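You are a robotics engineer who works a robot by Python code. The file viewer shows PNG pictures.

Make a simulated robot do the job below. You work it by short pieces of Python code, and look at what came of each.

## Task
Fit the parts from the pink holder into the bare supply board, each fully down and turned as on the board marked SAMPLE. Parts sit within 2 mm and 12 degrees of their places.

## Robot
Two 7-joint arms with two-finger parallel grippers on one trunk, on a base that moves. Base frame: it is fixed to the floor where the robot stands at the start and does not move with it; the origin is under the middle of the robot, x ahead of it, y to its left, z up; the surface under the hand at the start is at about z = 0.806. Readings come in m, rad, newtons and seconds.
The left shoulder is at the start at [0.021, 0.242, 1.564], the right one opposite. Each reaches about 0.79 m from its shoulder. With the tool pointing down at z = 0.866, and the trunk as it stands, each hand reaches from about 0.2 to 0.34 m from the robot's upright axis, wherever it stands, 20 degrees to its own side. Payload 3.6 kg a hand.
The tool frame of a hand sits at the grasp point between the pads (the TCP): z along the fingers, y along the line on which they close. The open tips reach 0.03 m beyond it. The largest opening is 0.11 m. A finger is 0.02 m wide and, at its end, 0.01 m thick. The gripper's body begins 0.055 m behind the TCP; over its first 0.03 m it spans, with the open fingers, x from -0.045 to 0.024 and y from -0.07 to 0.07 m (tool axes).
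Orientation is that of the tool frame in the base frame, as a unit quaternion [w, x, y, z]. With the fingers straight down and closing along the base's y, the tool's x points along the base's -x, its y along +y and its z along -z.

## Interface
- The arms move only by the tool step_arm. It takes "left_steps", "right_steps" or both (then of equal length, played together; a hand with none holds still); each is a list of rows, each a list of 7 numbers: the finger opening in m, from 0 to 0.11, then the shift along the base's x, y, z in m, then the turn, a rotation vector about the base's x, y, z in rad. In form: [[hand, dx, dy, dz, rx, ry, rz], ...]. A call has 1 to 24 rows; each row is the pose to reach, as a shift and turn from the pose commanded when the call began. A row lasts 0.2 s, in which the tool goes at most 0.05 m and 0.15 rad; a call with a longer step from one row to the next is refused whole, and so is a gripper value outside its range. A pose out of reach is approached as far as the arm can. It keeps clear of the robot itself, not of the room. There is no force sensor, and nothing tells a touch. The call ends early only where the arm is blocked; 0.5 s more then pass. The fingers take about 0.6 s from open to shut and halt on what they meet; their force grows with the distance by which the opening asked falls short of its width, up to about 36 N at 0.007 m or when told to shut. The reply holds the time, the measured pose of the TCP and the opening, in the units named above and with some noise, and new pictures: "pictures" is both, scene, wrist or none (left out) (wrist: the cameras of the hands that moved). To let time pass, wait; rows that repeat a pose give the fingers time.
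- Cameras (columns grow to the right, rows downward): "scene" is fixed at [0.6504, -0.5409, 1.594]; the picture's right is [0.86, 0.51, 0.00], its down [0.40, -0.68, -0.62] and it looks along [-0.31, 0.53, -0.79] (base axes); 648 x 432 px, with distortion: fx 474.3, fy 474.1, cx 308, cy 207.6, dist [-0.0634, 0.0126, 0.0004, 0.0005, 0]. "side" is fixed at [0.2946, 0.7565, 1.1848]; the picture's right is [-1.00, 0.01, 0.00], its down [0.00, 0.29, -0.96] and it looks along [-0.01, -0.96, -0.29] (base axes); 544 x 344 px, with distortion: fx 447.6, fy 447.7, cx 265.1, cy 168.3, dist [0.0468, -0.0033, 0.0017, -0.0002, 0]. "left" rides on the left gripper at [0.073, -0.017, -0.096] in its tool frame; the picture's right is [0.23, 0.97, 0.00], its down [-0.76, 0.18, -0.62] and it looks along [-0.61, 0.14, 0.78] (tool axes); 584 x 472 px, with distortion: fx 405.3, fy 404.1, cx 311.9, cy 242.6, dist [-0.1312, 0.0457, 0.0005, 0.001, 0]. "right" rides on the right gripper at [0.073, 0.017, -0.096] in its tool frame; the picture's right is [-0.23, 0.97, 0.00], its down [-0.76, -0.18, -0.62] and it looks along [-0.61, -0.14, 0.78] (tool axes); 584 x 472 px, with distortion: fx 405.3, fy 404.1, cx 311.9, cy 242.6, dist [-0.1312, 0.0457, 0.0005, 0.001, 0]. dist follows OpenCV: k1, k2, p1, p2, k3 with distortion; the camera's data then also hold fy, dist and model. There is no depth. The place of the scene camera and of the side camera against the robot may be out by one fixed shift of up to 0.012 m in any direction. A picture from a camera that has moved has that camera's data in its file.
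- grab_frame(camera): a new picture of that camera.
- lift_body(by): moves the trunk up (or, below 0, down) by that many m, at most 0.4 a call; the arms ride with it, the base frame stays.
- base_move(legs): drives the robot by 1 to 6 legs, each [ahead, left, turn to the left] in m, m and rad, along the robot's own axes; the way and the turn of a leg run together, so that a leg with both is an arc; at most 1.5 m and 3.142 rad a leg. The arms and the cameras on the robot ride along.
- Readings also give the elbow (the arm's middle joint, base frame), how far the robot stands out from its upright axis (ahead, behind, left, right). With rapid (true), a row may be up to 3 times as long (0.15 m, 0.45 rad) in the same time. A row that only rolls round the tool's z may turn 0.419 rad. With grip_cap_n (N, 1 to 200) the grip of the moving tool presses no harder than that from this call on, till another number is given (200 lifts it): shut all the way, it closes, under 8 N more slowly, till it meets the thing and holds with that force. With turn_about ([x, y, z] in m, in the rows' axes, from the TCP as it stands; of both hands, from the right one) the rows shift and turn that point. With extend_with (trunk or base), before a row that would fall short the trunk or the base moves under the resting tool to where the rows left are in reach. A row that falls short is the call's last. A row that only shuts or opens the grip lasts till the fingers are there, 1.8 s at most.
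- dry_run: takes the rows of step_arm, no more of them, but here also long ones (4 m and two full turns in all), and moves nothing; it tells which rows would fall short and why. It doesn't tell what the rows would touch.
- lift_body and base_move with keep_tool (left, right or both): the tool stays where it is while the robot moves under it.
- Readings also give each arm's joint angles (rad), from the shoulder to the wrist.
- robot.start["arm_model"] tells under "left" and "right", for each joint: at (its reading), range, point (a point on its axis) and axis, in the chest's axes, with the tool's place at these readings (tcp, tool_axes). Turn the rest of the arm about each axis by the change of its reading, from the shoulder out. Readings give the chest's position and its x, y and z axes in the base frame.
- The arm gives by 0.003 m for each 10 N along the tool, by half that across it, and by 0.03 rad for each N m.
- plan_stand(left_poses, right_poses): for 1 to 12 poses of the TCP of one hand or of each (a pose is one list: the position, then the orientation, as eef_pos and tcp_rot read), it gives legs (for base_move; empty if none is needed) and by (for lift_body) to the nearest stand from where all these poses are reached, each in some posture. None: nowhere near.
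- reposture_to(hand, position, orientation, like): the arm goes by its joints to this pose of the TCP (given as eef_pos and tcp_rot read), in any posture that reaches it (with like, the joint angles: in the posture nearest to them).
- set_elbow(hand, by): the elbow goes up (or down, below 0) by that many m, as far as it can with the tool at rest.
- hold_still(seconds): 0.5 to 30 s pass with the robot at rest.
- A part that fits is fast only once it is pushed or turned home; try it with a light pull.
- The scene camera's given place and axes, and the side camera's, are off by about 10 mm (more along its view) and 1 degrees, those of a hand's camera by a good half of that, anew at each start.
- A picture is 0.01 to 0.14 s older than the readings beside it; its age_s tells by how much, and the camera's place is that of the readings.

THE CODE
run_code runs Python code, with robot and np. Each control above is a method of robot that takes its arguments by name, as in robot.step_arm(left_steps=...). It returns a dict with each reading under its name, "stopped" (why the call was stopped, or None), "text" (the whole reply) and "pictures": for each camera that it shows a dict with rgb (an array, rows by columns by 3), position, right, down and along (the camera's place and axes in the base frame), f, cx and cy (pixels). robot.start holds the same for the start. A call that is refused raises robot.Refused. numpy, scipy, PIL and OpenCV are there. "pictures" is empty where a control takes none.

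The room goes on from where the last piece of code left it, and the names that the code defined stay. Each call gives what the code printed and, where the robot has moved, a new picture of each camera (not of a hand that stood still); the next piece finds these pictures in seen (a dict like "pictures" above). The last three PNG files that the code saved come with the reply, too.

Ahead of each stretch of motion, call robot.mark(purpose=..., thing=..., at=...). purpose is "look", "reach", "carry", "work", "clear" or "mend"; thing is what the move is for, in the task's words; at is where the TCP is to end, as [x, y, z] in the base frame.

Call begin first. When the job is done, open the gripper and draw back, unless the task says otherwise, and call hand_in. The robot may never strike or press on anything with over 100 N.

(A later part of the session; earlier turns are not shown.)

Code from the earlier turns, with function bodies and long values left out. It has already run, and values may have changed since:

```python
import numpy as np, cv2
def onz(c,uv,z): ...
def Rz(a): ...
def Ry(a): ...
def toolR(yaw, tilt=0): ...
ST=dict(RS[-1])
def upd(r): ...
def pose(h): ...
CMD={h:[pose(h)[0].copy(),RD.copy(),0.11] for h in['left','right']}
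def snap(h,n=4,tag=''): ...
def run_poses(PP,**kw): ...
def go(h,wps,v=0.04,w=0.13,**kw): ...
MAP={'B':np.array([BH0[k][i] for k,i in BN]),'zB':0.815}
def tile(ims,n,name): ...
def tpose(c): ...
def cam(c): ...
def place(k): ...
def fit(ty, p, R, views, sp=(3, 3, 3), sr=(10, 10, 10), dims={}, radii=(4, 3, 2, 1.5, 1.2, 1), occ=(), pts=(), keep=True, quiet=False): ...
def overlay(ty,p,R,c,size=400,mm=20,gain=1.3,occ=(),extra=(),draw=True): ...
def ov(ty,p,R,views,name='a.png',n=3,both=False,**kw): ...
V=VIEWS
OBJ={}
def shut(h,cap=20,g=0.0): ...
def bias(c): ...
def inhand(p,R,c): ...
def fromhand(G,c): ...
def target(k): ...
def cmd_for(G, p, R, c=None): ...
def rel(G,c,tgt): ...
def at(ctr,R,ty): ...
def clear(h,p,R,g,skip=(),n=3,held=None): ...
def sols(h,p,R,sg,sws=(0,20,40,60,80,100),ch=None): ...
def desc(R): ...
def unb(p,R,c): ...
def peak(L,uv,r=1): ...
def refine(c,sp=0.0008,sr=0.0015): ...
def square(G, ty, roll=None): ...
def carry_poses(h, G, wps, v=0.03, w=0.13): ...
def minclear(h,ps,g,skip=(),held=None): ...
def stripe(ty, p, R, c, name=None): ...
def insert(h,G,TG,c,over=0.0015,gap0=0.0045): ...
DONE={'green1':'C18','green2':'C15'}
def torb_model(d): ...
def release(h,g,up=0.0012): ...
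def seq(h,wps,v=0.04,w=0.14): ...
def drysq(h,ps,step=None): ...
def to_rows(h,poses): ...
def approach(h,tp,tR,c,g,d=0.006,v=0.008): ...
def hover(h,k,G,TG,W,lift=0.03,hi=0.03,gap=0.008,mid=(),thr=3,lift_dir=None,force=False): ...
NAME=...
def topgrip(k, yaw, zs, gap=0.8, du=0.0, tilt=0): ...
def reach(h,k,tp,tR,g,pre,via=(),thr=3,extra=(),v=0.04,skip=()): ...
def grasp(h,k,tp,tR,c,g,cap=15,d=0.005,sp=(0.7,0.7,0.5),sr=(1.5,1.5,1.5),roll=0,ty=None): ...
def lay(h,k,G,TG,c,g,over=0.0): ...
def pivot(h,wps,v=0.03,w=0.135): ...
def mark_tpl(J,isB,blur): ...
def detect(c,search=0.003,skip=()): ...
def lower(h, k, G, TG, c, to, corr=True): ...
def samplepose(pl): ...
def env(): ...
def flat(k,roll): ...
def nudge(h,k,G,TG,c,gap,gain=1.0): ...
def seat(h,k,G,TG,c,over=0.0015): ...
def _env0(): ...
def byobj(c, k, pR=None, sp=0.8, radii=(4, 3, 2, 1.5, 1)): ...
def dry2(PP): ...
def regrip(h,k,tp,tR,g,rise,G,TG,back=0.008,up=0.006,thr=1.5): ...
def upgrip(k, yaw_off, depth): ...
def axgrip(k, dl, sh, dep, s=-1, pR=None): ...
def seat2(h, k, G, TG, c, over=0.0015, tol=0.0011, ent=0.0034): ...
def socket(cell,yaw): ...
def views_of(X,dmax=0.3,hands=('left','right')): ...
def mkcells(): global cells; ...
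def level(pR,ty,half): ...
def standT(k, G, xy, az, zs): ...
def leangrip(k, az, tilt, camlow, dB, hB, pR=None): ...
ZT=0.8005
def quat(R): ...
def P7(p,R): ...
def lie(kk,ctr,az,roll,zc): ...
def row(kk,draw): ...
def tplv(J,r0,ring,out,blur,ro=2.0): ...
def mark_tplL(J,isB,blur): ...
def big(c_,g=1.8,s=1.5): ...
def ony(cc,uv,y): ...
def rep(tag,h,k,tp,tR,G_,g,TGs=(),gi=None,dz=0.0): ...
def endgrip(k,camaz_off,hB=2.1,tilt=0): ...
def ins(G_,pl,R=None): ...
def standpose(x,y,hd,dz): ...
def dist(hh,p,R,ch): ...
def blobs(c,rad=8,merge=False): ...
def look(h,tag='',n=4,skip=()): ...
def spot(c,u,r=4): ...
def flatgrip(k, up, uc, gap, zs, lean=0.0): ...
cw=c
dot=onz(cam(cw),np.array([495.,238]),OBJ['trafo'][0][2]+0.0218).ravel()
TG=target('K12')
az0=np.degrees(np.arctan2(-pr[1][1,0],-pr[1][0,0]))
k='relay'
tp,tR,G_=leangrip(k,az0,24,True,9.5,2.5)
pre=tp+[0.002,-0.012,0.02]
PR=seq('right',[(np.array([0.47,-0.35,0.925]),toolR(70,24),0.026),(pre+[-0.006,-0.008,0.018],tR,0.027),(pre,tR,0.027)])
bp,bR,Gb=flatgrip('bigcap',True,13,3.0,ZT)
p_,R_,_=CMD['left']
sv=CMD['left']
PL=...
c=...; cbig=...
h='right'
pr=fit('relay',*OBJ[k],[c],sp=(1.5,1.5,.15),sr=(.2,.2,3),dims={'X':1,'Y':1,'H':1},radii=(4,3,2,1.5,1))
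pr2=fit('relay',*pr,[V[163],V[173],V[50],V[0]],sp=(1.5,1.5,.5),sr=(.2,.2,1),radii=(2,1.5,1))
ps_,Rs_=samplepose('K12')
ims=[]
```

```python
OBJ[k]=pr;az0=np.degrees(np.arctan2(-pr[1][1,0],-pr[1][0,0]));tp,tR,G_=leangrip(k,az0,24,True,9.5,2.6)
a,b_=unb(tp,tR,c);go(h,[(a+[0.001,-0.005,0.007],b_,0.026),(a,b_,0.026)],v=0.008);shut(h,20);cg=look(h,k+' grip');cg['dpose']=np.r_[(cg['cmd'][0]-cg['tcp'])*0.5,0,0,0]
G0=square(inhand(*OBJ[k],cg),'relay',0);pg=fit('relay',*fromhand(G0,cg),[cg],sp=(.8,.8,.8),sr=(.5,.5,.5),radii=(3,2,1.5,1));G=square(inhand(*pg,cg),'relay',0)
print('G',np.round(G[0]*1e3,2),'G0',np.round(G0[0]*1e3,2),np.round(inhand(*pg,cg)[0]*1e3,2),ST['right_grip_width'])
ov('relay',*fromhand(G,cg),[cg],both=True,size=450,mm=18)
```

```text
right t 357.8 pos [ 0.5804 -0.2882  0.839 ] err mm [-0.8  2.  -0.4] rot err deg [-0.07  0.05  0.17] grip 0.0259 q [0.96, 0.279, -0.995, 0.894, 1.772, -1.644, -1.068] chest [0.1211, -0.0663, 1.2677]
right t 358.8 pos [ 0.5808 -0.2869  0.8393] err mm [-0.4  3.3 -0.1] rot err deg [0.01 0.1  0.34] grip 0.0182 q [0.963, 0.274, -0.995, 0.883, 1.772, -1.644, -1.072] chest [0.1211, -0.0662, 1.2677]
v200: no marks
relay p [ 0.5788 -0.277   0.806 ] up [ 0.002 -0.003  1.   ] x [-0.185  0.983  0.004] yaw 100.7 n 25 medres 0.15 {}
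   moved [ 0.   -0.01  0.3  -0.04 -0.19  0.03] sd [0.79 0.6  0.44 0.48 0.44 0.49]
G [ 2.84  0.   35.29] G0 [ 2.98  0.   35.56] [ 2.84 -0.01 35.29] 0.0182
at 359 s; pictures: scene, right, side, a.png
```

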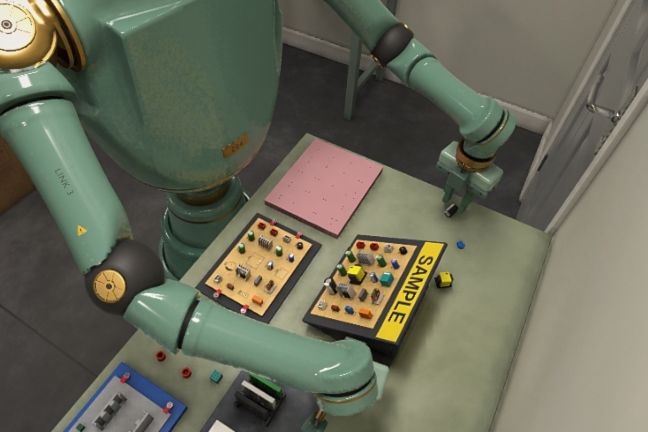

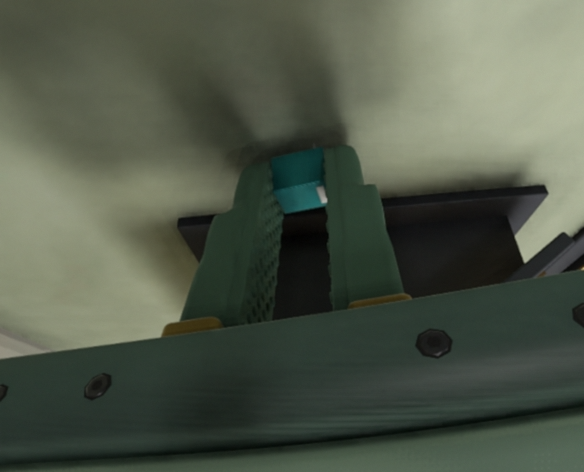

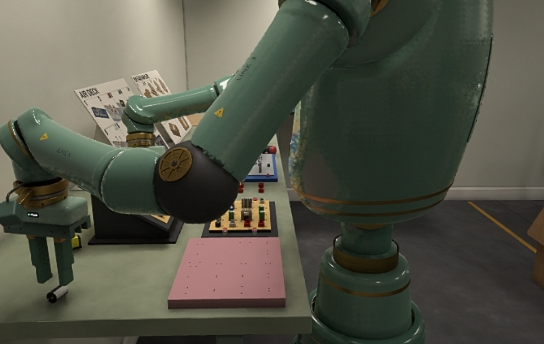

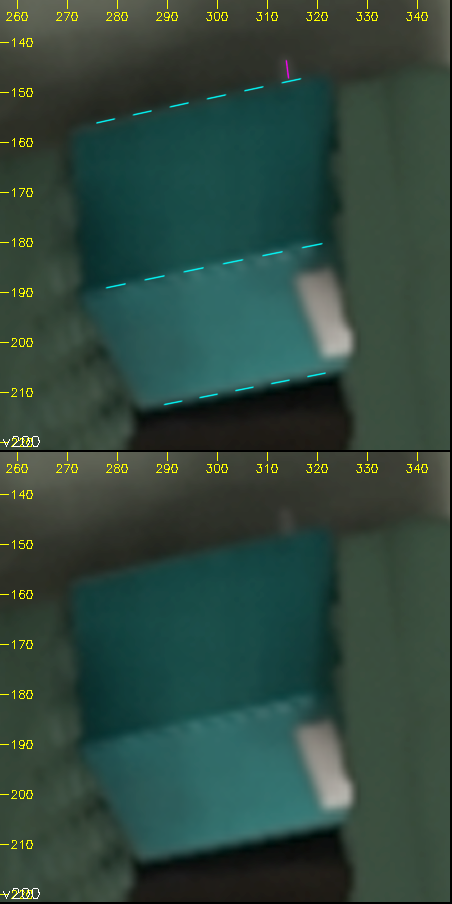

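```python
def seat3(h,k,G,TG,c,over=0.0012,ent=0.0036):
    # one corrected descent; if the leads stand on the board, ease the load and slide them to the holes
    e=rel(G,c,TG)
    if np.hypot(*e[:2])>0.0022: c,e=nudge(h,k,G,TG,c,0.0058,0.9)
    p,R,g=CMD[h];b0=bias(c)[0];q=p-0.8*e*[1,1,0]
    zs=[min(e[2],0.0062),0.0052,0.0040,0.0028]
    run_poses({h:[(q+[0,0,z-e[2]],R,g) for z in zs]});c=look(h,k+' in',skip=(k,));e=rel(G,c,TG)
    for att in range(3):
        if e[2]<ent:break
        p,R,g=CMD[h];n=np.hypot(*e[:2]);d=-e*[1,1,0]*(1+0.0004/max(n,1e-5));load=max(0,bias(c)[0][2]-b0[2])
        robot.mark(purpose='work',thing=NAME[k]+': ease the leads into the holes',at=[float(x) for x in p+d])
        run_poses({h:[(p+d*0.5+[0,0,load*0.8],R,g),(p+d+[0,0,load*0.8],R,g),(p+d+[0,0,load-0.0020],R,g)]});c=look(h,k+' in',skip=(k,));e=rel(G,c,TG)
    if e[2]>=ent: print('NOT ENTERED');return c,False
    if over is not None:
        robot.mark(purpose='work',thing=NAME[k]+': press home',at=[float(x) for x in cmd_for(G,*TG)[0]]);c,e=lower(h,k,G,TG,c,-over,corr=np.hypot(*e[:2])>0.0005)
    return c,True
TG=(np.array([0.3875,-0.1863,MAP['zB']]),Rz(0));ip,iR=cmd_for(G,*TG)
c=hover(h,k,G,TG,0.0185,lift_dir=np.array([0,-0.016,0.04]),hi=0.034,gap=0.0068,thr=3,mid=[(np.array([0.46,-0.325,0.895]),toolR(70,24),None),(np.array([0.385,-0.26,0.89]),toolR(20,24),None)])
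if c is not None:
    rel(G,c,TG);ov('relay',*fromhand(G,c),[c],both=True,size=600,mm=18,extra=[np.array([np.r_[q,MAP['zB']],np.r_[q,MAP['zB']+0.0025]]) for q in place('K12')])
```

```text
17 lean az -180 tilt 24 cam az -180 [(6.8, 'part:board', '17/17'), (7.5, 'f:toroid', '17/17'), (8.7, 'f:board', '17/17'), (10.5, 'f:blue1', '17/17')]
dry: every row is in reach
right t 362.7 pos [ 0.3744 -0.184   0.8541] err mm [-1.4  2.3  0.2] rot err deg [-0.16 -0.09  0.2 ] grip 0.0182 q [0.264, 0.407, -1.096, 2.143, 0.649, -1.958, 1.581] chest [0.1209, -0.0665, 1.2677]
v201 right 4 marks med 0.05 dp [ 0.43 -0.52 -0.66] sd [0.12 0.07 0.17] true-cmd [-1.02  1.78 -0.44] [-0.13 -0.09  0.2 ]
v201 right 4 marks med 0.05 dp [ 0.43 -0.52 -0.66] sd [0.12 0.07 0.17] true-cmd [-1.02  1.78 -0.44] [-0.13 -0.09  0.2 ]
  part-target mm [-0.96  1.74  6.38] deg [-0.1 -0.1  0.2]
at 363 s; pictures: scene, right, side, a.png
```

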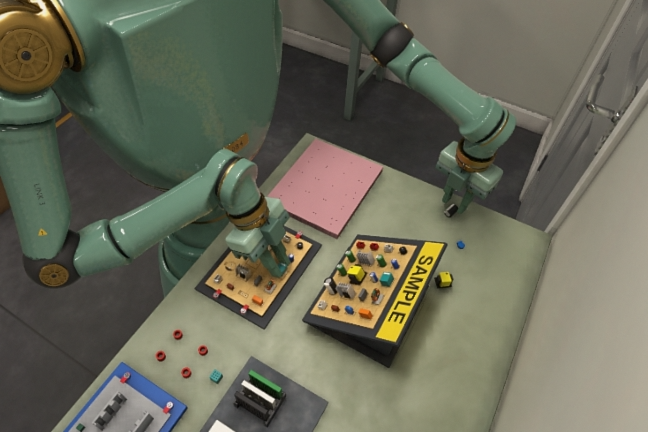

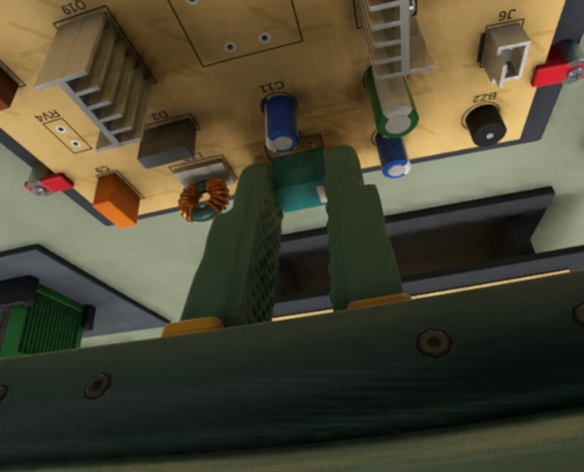

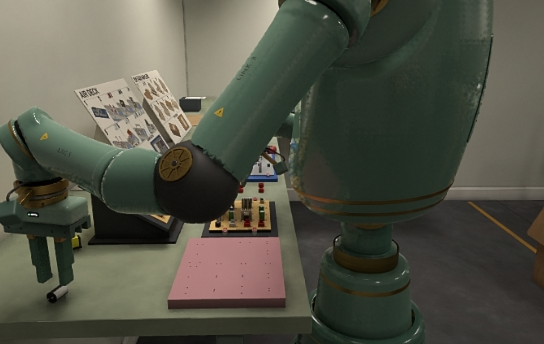

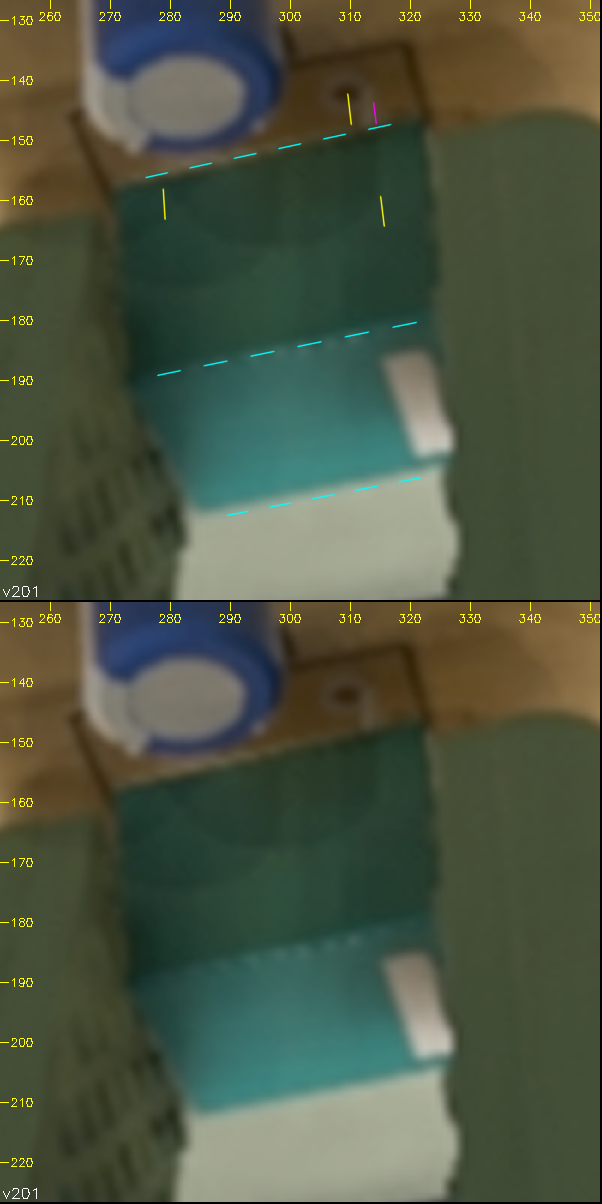

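```python
G=(G[0]+[0,-0.00022,0],G[1])
c,ok=seat3(h,k,G,TG,c);print(ok)
ov('relay',*fromhand(G,c),[c],both=True,size=500,mm=18,extra=[np.array([np.r_[q,MAP['zB']],np.r_[q,MAP['zB']+0.0025]]) for q in place('K12')])
```

```text
part-target mm [-0.96  1.52  6.38] deg [-0.1 -0.1  0.2]
right t 363.8 pos [ 0.3763 -0.1856  0.8493] err mm [-0.3  1.9 -1. ] rot err deg [-0.07  0.05  0.34] grip 0.0182 q [0.267, 0.414, -1.098, 2.131, 0.642, -1.934, 1.571] chest [0.1209, -0.0662, 1.2677]
v202 right 4 marks med 0.03 dp [-0.03 -0.2   0.34] sd [0.12 0.06 0.16] true-cmd [-0.35  1.72 -0.66] [-0.08  0.05  0.34]
v202 right 4 marks med 0.03 dp [-0.03 -0.2   0.34] sd [0.12 0.06 0.16] true-cmd [-0.35  1.72 -0.66] [-0.08  0.05  0.34]
  part-target mm [0.4  0.3  2.56] deg [-0.1  0.1  0.3]
right t 364.7 pos [ 0.3755 -0.1863  0.8472] err mm [-1.1  1.2  0.7] rot err deg [-0.18 -0.09  0.31] grip 0.0182 q [0.267, 0.417, -1.101, 2.124, 0.632, -1.92, 1.567] chest [0.1205, -0.0662, 1.2678]
v203 right 4 marks med 0.06 dp [0.68 0.03 0.43] sd [0.12 0.06 0.16] true-cmd [-0.44  1.24  1.08] [-0.17 -0.09  0.3 ]
v203 right 4 marks med 0.06 dp [0.68 0.03 0.43] sd [0.12 0.06 0.16] true-cmd [-0.44  1.24  1.08] [-0.17 -0.09  0.3 ]
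  part-target mm [ 0.38 -0.23  0.57] deg [-0.2 -0.1  0.3]
True
at 365 s; pictures: scene, right, side, a.png
```

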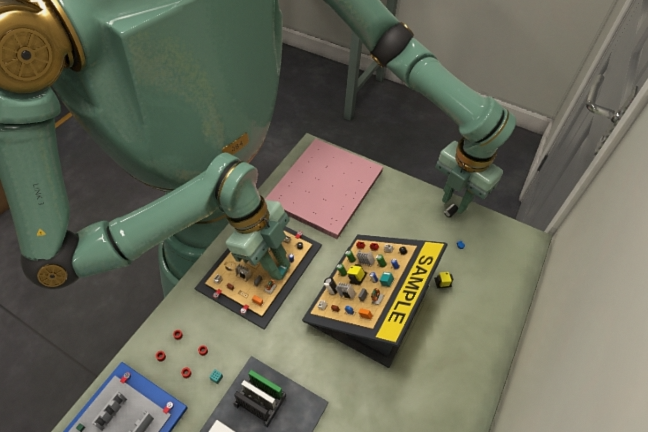

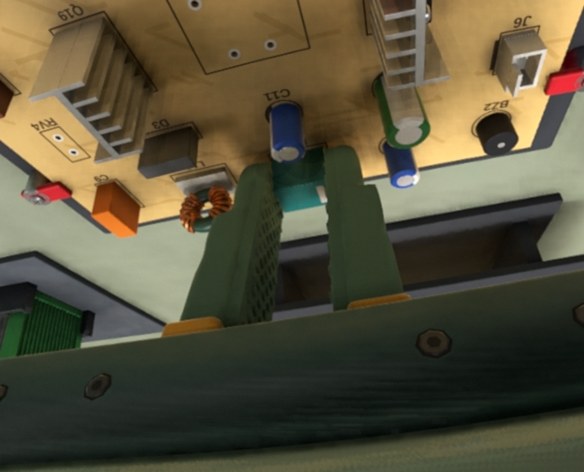

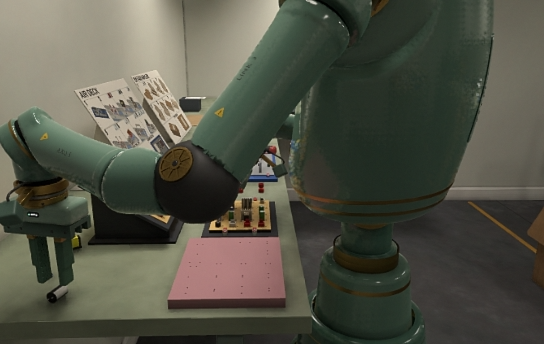

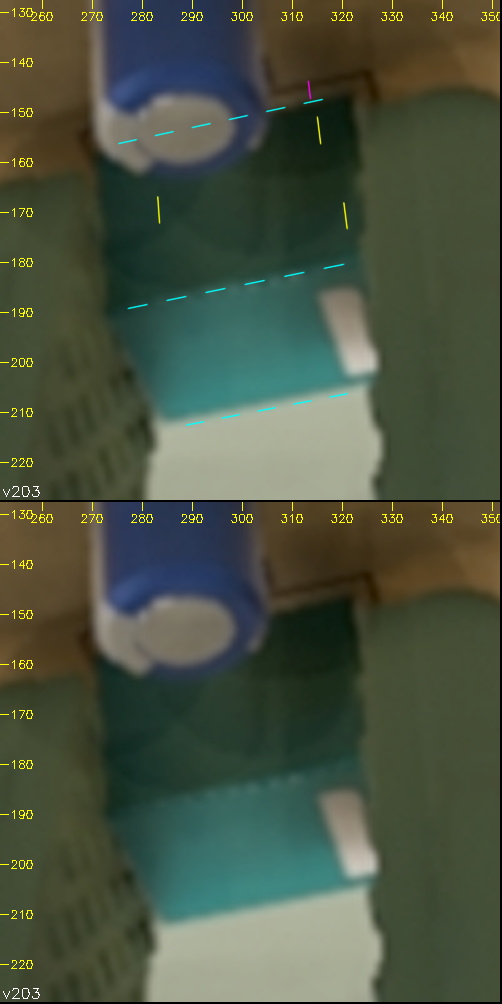

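```python
DONE['relay']='K12';OBJ['relay']=TG
robot.mark(purpose='clear',thing=NAME['relay'],at=[0.37,-0.40,0.94]);release('right',0.0225,up=0.0015)
cr=look('right','relay released',skip=('relay',));pn=fit('relay',*TG,[cr],sp=(.5,.5,1),sr=(1,1,1),radii=(2,1.5,1),occ=[env()['blue2']]);print('rel',np.round((pn[0]-TG[0])*1e3,2))
h='left';k='bigcap';c=cbig
pb_=fit('big',*OBJ[k],[c,V[174],V[175],V[183]],sp=(1.5,1.5,.3),sr=(2,2,4),dims={'D':.3,'H':.5},radii=(3,2,1.5,1))
pb1=fit('big',*level(pb_,'big',ZT+0.0086),[c],sp=(1.5,1.5,.1),sr=(1,1,3),radii=(3,2,1.5,1));OBJ[k]=level(pb1,'big',ZT+0.0086)
tp,tR,G_=flatgrip(k,True,13,3.5,ZT);a,b_=unb(tp,tR,c)
PL=seq('left',[(a+[0,0,0.008],b_,0.025),(a,b_,0.025)],v=0.008)
p_,R_,_=CMD['right'];PR=seq('right',[(p_+[-0.007,0,0.028],R_,0.0225),(np.array([0.37,-0.27,0.92]),toolR(15,18),0.026),(np.array([0.37,-0.40,0.94]),toolR(30,10),0.026)])
print(len(PL),len(PR),minclear('right',PR,None),minclear('left',PL,None))
if dry2({'left':PL,'right':PR}):
    robot.mark(purpose='reach',thing=NAME[k],at=[float(x) for x in tp]);run_poses({'left':PL,'right':PR});shut(h,15);cg=look(h,k+' grip')
    G0=square(inhand(*OBJ[k],cg),'big',None);pg=fit('big',*fromhand(G0,cg),[cg],sp=(.8,.8,.3),sr=(1,1,4),radii=(3,2,1.5,1));G=square(inhand(*pg,cg),'big',None)
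    print('G',np.round(G[0]*1e3,2),'G0',np.round(G0[0]*1e3,2),ST['left_grip_width'])
    tile([overlay('relay',*TG,cr,size=450,mm=18),overlay('big',*pb1,c,size=450,mm=24),overlay('big',*fromhand(G,cg),cg,size=450,mm=24)],3,'a.png')
```

```text
right t 365.4 pos [ 0.3766 -0.1861  0.8469] err mm [-0.   1.4 -1.1] rot err deg [0.27 0.03 0.41] grip 0.0219 q [0.279, 0.424, -1.108, 2.126, 0.646, -1.916, 1.578] chest [0.1211, -0.0662, 1.2672]
v204 right 4 marks med 0.08 dp [ 0.05 -0.21  0.67] sd [0.12 0.06 0.16] true-cmd [ 0.03  1.21 -0.47] [0.3  0.04 0.35]
v204 right 4 marks med 0.08 dp [ 0.05 -0.21  0.67] sd [0.12 0.06 0.16] true-cmd [ 0.03  1.21 -0.47] [0.3  0.04 0.35]
relay p [ 0.3877 -0.1861  0.814 ] up [ 0.007 -0.003  1.   ] x [ 1.     0.009 -0.007] yaw 0.5 n 57 medres 0.14 {}
   moved [0.21 0.13 0.35 0.18 0.4  0.51] sd [0.4  0.11 0.3  0.61 0.66 0.64]
rel [0.16 0.15 0.35]
big p [0.6145 0.1377 0.8092] up [-0.266 -0.964 -0.027] x [ 0.864 -0.226 -0.45 ] yaw -14.6 n 462 medres 0.28 {'D': 17.49, 'H': 25.86}
   moved [ 0.62  0.02 -0.29  1.58  0.33 -0.07] sd [0.07 0.07 0.1  0.26 0.3  0.53 0.08 0.08]
big p [0.6145 0.138  0.8093] up [-0.268 -0.963 -0.011] x [ 0.855 -0.233 -0.463] yaw -15.2 n 81 medres 0.32 {}
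   moved [-0.08  0.3   0.    0.61  0.17 -0.83] sd [0.09 0.11 0.1  0.65 0.56 0.97]
4 9 [(16.8, 'f:toroid', '1/9'), (17.4, 'f:green1', '1/9'), (18.1, 'f:blue2', '1/9'), (18.1, 'f:relay', '1/9')] [(2.0, 'f:table', '4/4'), (2.8, 'f:bigcap', '4/4'), (50.1, 'f:mov', '4/4'), (86.7, 'b:table', '4/4')]
dry: every row is in reach
left t 367.6 pos [0.6082 0.1255 0.8327] err mm [-1.5  0.5  0.1] rot err deg [0.14 0.4  0.06] grip 0.0255 q [0.545, 0.518, -0.545, 1.457, 1.319, -2.007, -0.567] chest [0.1206, -0.0665, 1.268]
right t 367.6 pos [ 0.3715 -0.4006  0.9403] err mm [ 1.5 -0.6  0.3] rot err deg [ 0.43 -0.1   0.05] grip 0.0263 q [0.398, 1.093, -0.661, 2.265, 1.548, -1.759, 0.719] chest [0.1206, -0.0665, 1.268]
left t 368.5 pos [0.6086 0.1252 0.8327] err mm [-1.1  0.2  0.1] rot err deg [0.14 0.4  0.06] grip 0.0167 q [0.548, 0.518, -0.546, 1.454, 1.319, -2.009, -0.565] chest [0.1207, -0.0664, 1.268]
v205 left 2 marks med 0.07 dp [ 0.58 -0.45 -0.26] sd [0.56 0.57 0.43] true-cmd [-0.56 -0.23 -0.18] [0.15 0.39 0.09]
big p [0.6125 0.1385 0.8092] up [-0.259 -0.966 -0.008] x [ 0.858 -0.227 -0.461] yaw -14.8 n 59 medres 0.13 {}
   moved [-0.31  0.01 -0.04  0.23  0.54  0.13] sd [0.12 0.18 0.29 0.66 0.63 3.84]
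G [13.98  0.   23.31] G0 [14.06  0.   23.37] 0.0167
at 369 s; pictures: scene, right, left, side, a.png
```

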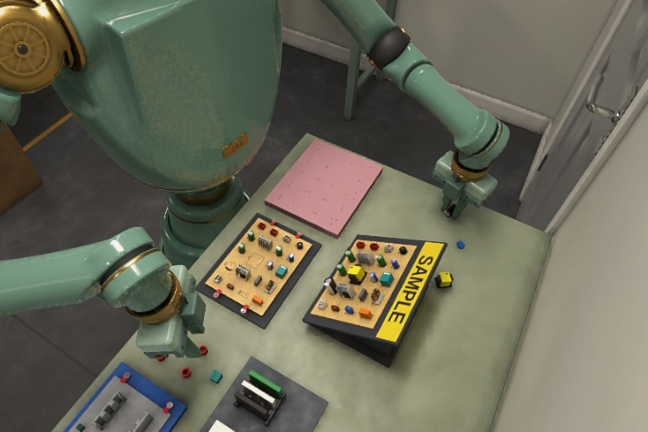

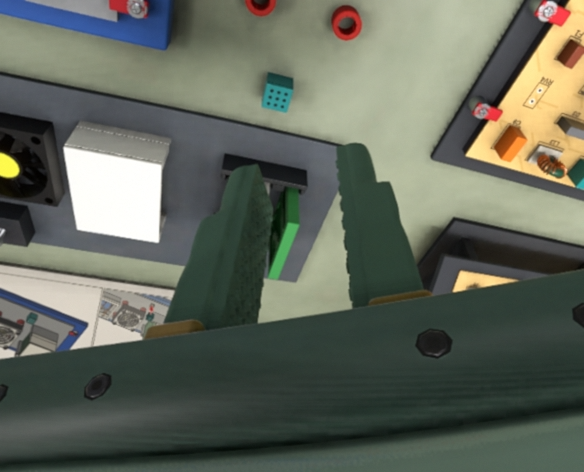

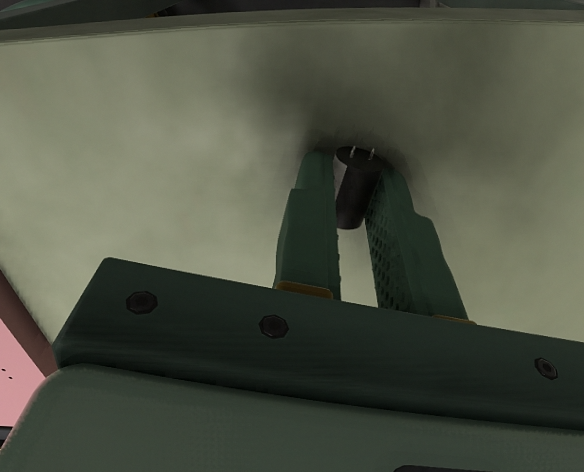

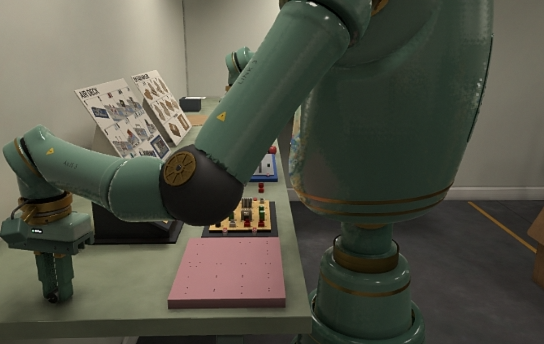

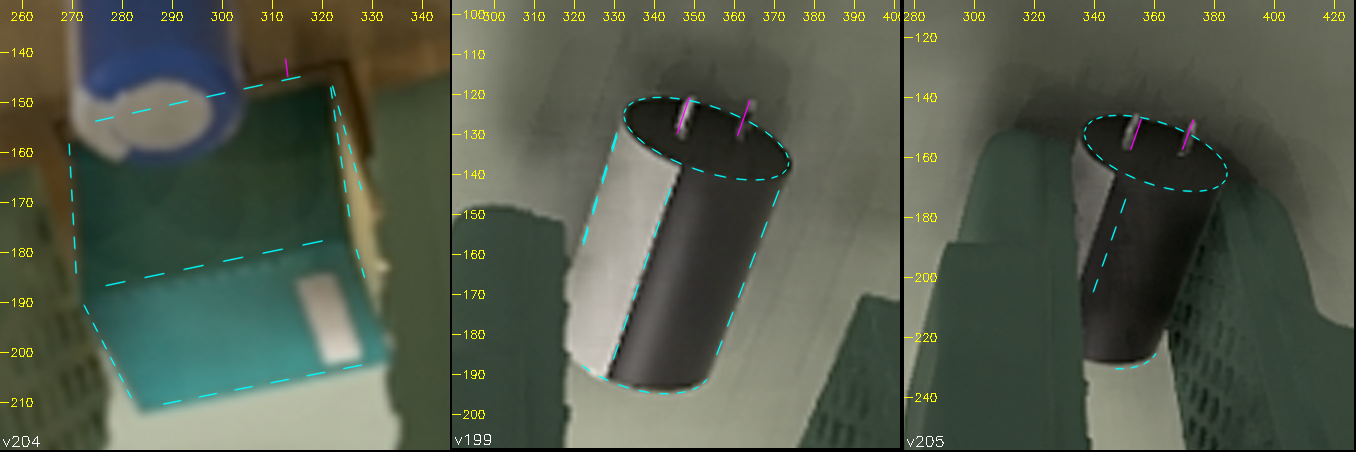

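```python
best=None
for rl in (-14,14):
    p_,R_=fromhand(G,cg);f_=fit('big',p_,R_@Rz(np.radians(rl)),[cg],sp=(.5,.5,.3),sr=(1,1,5),radii=(3,2,1.5,1))
    print(rl,'stripe dir',np.round(-f_[1][:,0],2))
    if rl==14: f14=f_
    else: fm14=f_
f_=f14 if -f14[1][2,0]<-fm14[1][2,0] else fm14
G=square(inhand(*f_,cg),'big',None);p_,R_=fromhand(G,cg);azn=np.degrees(np.arctan2(R_[1,2],R_[0,2]))
RL=Rz(np.radians(-112-azn))@level((p_,R_),'big',0.81)[1];TL=at(np.array([0.3915,0.031,MAP['zH']+0.0087]),RL,'big')
c=hover(h,k,G,TL,0.017,lift_dir=np.array([-0.006,0,0.03]),hi=0.016,gap=0.004,thr=2)
if c is not None:
    rel(G,c,TL);ov('big',*fromhand(G,c),[c],both=True,size=450,mm=24)
```

```text
big p [0.6124 0.1385 0.8093] up [-0.254 -0.967 -0.017] x [ 0.729 -0.18  -0.66 ] yaw -13.9 n 63 medres 0.12 {}
   moved [-0.29  0.04 -0.05 -0.05  0.85  0.13] sd [0.11 0.17 0.28 0.6  0.62 4.06]
-14 stripe dir [-0.73  0.18  0.66]
big p [0.6124 0.1385 0.8093] up [-0.256 -0.966 -0.015] x [ 0.932 -0.243 -0.269] yaw -14.6 n 58 medres 0.15 {}
   moved [-0.26  0.05 -0.06  0.26  0.64 -2.16] sd [0.12 0.17 0.28 0.7  0.55 1.33]
14 stripe dir [-0.93  0.24  0.27]
9 lean az 38 tilt 1 cam az 68 [(4.0, 'part:holder', '9/9'), (5.9, 'f:holder', '9/9'), (19.4, 'part:table', '9/9'), (21.4, 'f:table', '9/9')]
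dry: every row is in reach
left t 370.9 pos [0.3922 0.0297 0.8524] err mm [ 0.9 -0.5  0.3] rot err deg [-0.    0.28 -0.27] grip 0.0166 q [0.229, 0.538, -0.827, 2.171, 1.339, -2.304, 0.091] chest [0.1205, -0.0665, 1.268]
v206 left 19 marks med 0.11 dp [-0.83 -0.18 -0.88] sd [0.04 0.06 0.09] true-cmd [ 0.07 -0.67 -0.58] [ 0.05  0.22 -0.21]
  part-target mm [ 0.03 -0.67  3.41] deg [ 0.1  0.2 -0.2]
at 371 s; pictures: scene, left, side, a.png
```

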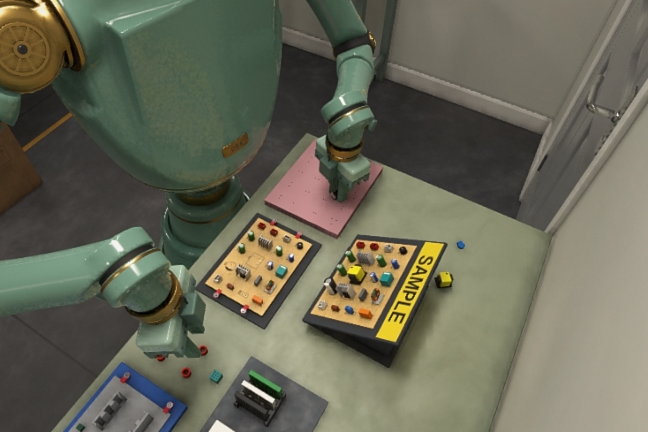

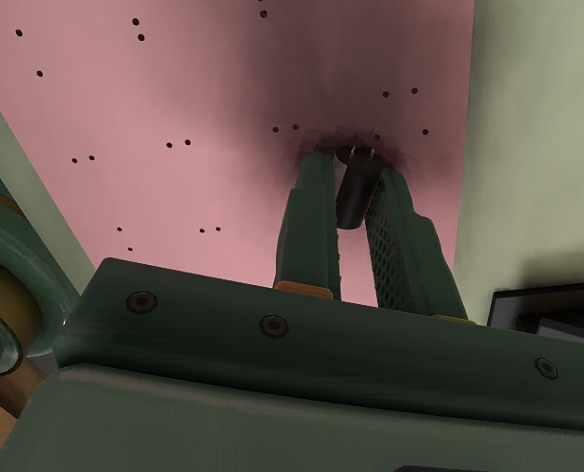

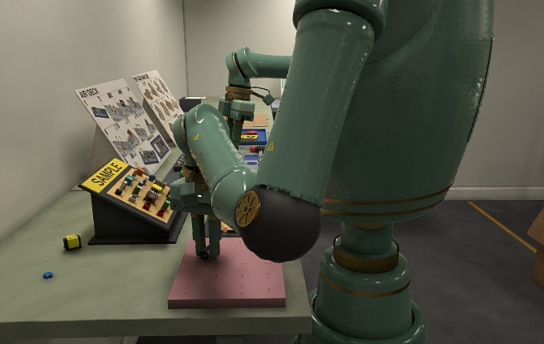

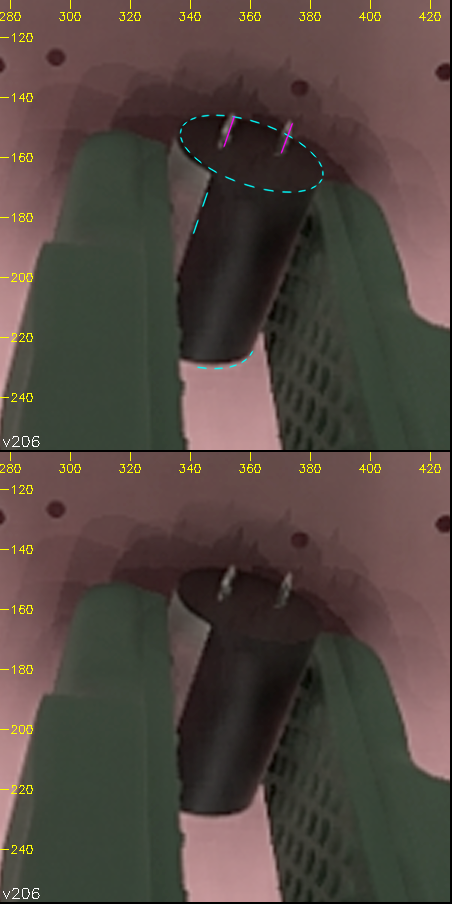

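```python
c1=lay(h,k,G,TL,c,0.024,over=0.0)
c2=look(h,k+' lying',skip=(k,));pn=fit('big',*OBJ[k],[c2],sp=(2,2,.1),sr=(1,2,12),radii=(4,3,2,1.5,1));OBJ[k]=pn;cbl=c2;print('stripe dir',np.round(-pn[1][:,0],2))
ov('big',*pn,[c2],both=True,size=450,mm=24)
```

```text
left t 371.6 pos [0.3918 0.0292 0.8481] err mm [ 0.6 -1.7 -0.6] rot err deg [0.11 0.41 0.03] grip 0.0166 q [0.225, 0.536, -0.829, 2.166, 1.326, -2.293, 0.089] chest [0.1207, -0.0664, 1.268]
v207 left 17 marks med 0.10 dp [-0.56  0.6   0.96] sd [0.04 0.06 0.09] true-cmd [ 0.01 -1.06  0.37] [0.15 0.41 0.04]
  part-target mm [-0.2  -0.33  0.96] deg [0.1 0.2 0.3]
left t 372.4 pos [0.3915 0.0306 0.8476] err mm [ 0.3 -0.3 -1.1] rot err deg [0.02 0.34 0.03] grip 0.0255 q [0.223, 0.538, -0.827, 2.166, 1.323, -2.288, 0.084] chest [0.1207, -0.0663, 1.268]
v208 left 17 marks med 0.13 dp [-0.62 -0.2   0.89] sd [0.04 0.05 0.09] true-cmd [-0.35 -0.46 -0.2 ] [0.1  0.42 0.04]
big p [0.3956 0.0425 0.8249] up [-0.352 -0.936 -0.017] x [ 0.904 -0.335 -0.265] yaw -20.3 n 73 medres 0.24 {}
   moved [-0.32 -0.23 -0.01  0.64  1.36  0.47] sd [0.1  0.12 0.1  0.73 0.56 1.07]
stripe dir [-0.9   0.34  0.26]
at 372 s; pictures: scene, left, side, a.png
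```

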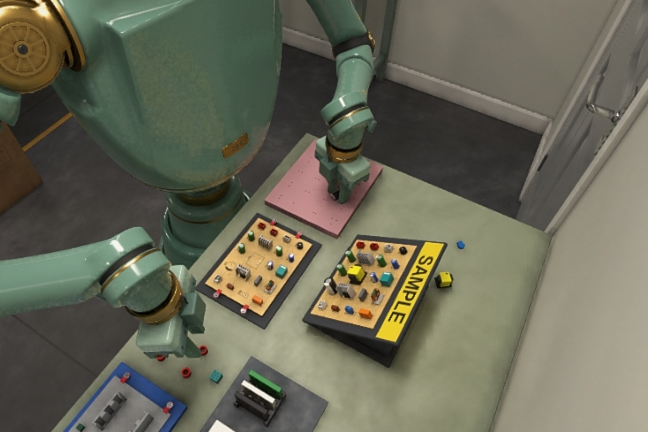

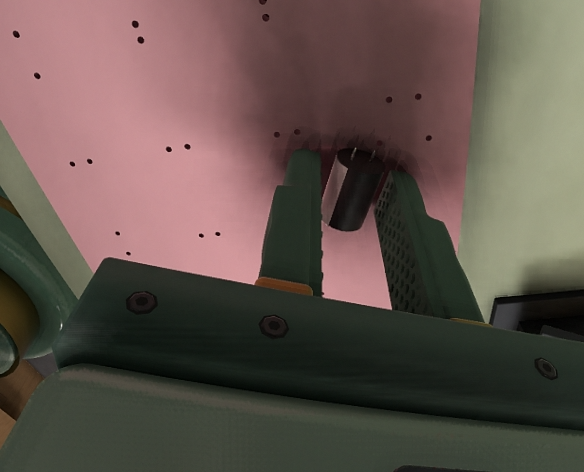

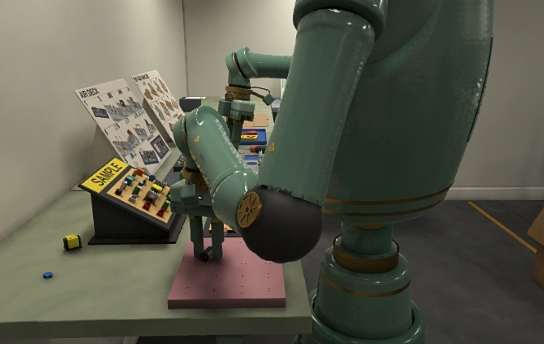

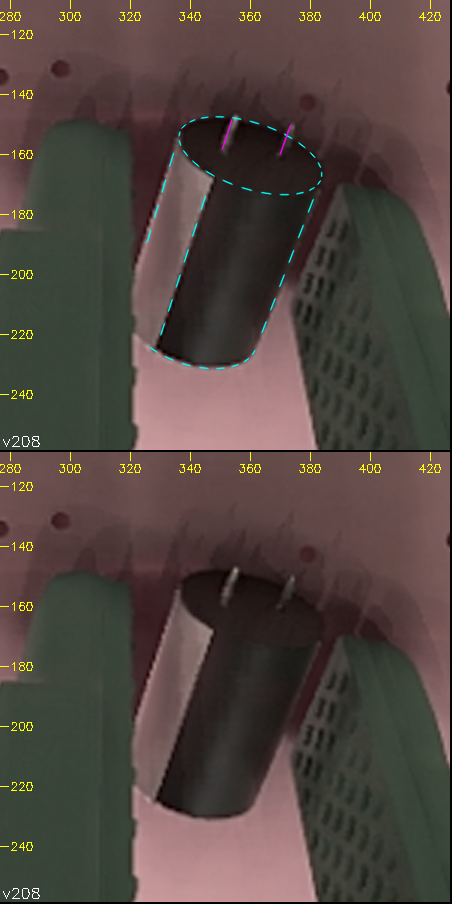

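```python
k='trafo';TG=target('T17');az0=np.degrees(np.arctan2(OBJ[k][1][1,1],OBJ[k][1][0,1]))
tp,tR,G_=leangrip(k,az0,22,True,11,7.0);ip,iR=cmd_for(G_,*TG)
chB=standpose(0.0901,-0.0581,-20,-0.085);chB=(chB[0]+Rz(np.radians(-20))@[0.0165,0,0],Rz(np.radians(-20))@Ry(0.085))
print(clear(h,tp,tR,0.028,(k,),3),dist(h,tp,tR,chB),clear(h,ip,iR,0.024,(k,),3));sols(h,tp,tR,-1,(30,60),chB);sols(h,ip,iR,-1,(30,60),chB)
p_,R_,_=CMD[h];ps=seq(h,[(p_+[0,0,0.025],R_,0.024),(np.array([0.44,0.10,0.895]),toolR(-118,5),0.028)],v=0.03);print(minclear(h,ps,None))
if drysq(h,ps):
    robot.mark(purpose='reach',thing=NAME[k],at=[float(x) for x in tp]);run_poses({h:ps})
    r=upd(robot.base_move(legs=[[0.0,0.0,-0.14]]));print(r['text'])
    for hh in ('left','right'):
        p,R=pose(hh);CMD[hh]=[p,R,CMD[hh][2]]
    cl=snap('left',4,'after base');detect(cl,search=0.005);refine(cl,sp=0.002,sr=0.003);CMD['left'][0]=tpose(cl)[0]
```

```text
[(11.8, 'f:table'), (12.3, 'b:stand'), (26.1, 'f:standbase')] 0.5785388634352708 [(5.7, 'f:green2'), (6.5, 'f:blue2'), (6.9, 'f:board')]
   sw 30 [ 0.89  0.23 -0.45  0.76  1.5  -2.03 -1.36] m 0.63 elbow [0.46 0.13 1.07]
   sw 60 [ 1.01  0.37 -0.98  0.76  1.86 -1.78 -1.38] m 0.73 elbow [0.49 0.15 1.1 ]
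   sw 30 [ 0.32  0.28 -1.13  2.03  0.9  -1.79  0.56] m 0.48 elbow [0.32 0.18 0.97]
   sw 60 [ 0.76  0.37 -1.58  2.03  0.97 -1.53  0.88] m 0.48 elbow [0.43 0.17 1.03]
[(13.4, 'f:bigcap', '1/5'), (27.6, 'f:holder', '1/5'), (43.0, 'f:table', '1/5'), (90.7, 'f:stand', '1/5')]
dry: every row is in reach
left t 374.0 pos [0.44   0.099  0.8958] err mm [ 0.  -1.   0.8] rot err deg [-0.07  0.44 -0.05] grip 0.0284 q [0.234, 0.759, -0.567, 2.222, 1.604, -2.211, -0.204] chest [0.1208, -0.0664, 1.2678]
t: 375.8
left_eef_pos: [0.4592, 0.049, 0.8944]
left_tcp_rot: [0.018, 0.89, 0.453, -0.041]
left_grip_width: 0.0275
left_joint angles: [0.232, 0.759, -0.567, 2.22, 1.602, -2.21, -0.204]
left_elbow: [0.3449, 0.3216, 1.0341]
right_eef_pos: [0.3202, -0.4364, 0.9405]
right_tcp_rot: [0.085, -0.19, 0.978, 0.019]
right_grip_width: 0.0263
right_joint angles: [0.407, 1.089, -0.668, 2.267, 1.555, -1.777, 0.735]
right_elbow: [0.0334, -0.5777, 1.124]
trunk travel left (down, up): [-0.382, 0.381]
robot x, y, heading: [0.0907, -0.0626, -0.351]
stands out: [0.391, 0.3, 0.52, 0.586]
chest position: [0.119, -0.0716, 1.2685]
chest axes: [[0.9367, -0.3399, -0.0845], [0.3411, 0.94, 0.0001], [0.0794, -0.0289, 0.9964]]
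v209 left 24 marks med 0.09 dp [-0.62  0.8   1.09] sd [0.07 0.12 0.17] true-cmd [-0.62  0.8   1.09] [ 0.02 -0.07 -0.02]
at 376 s; pictures: scene, right, left, side
```

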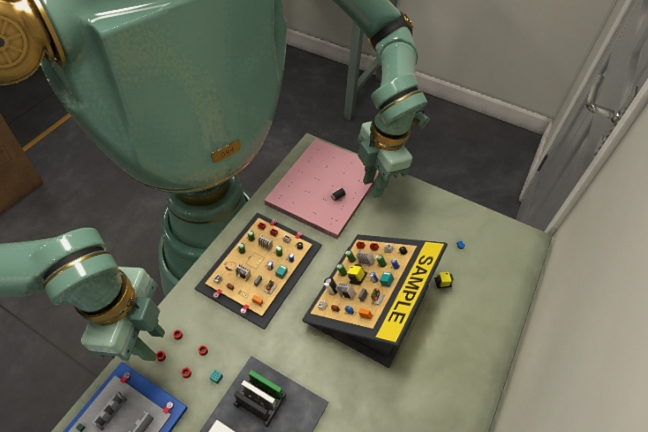

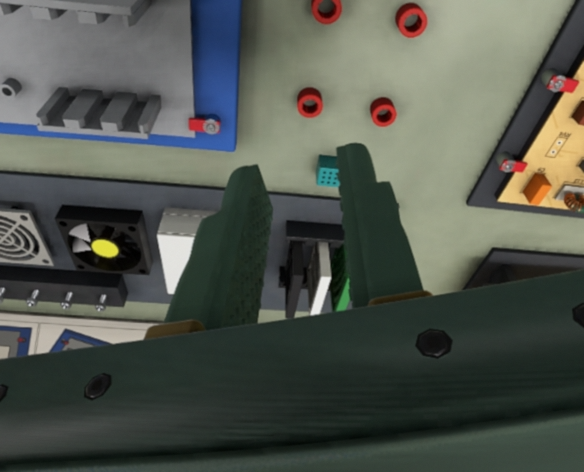

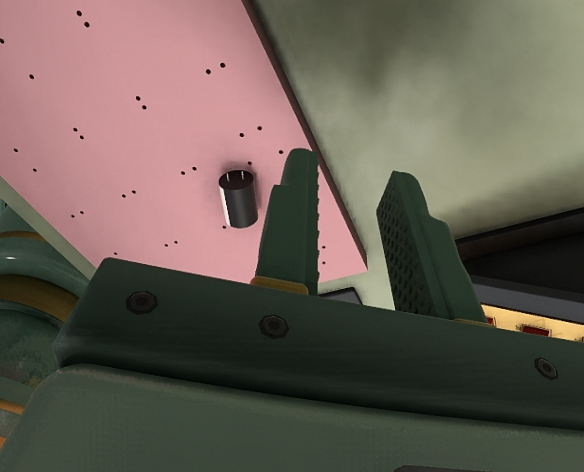

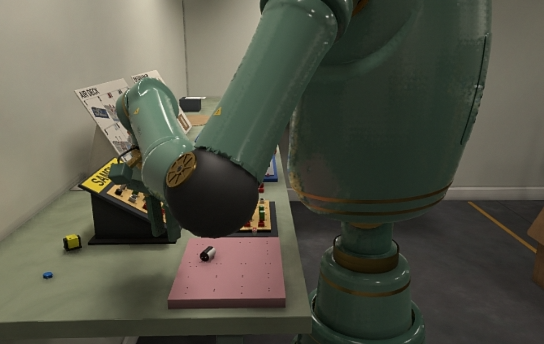

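```python
import inspect
from PIL import Image
for n_ in ['scene','side','left']:
    r_=robot.grab_frame(camera=n_)
    im=r_['pictures'][n_]['rgb']
    Image.fromarray(im).resize((im.shape[1]*2,im.shape[0]*2),Image.LANCZOS).save(f'/tmp/{n_}.png')
print(k,h,np.round(tp,4),desc(tR),G_[0])
```

```text
trafo left [ 0.6658 -0.0361  0.8439] lean az 36 tilt 22 cam az 36 [ 0.0024 -0.      0.0406]
at 376 s; pictures: scene.png, side.png, left.png
```

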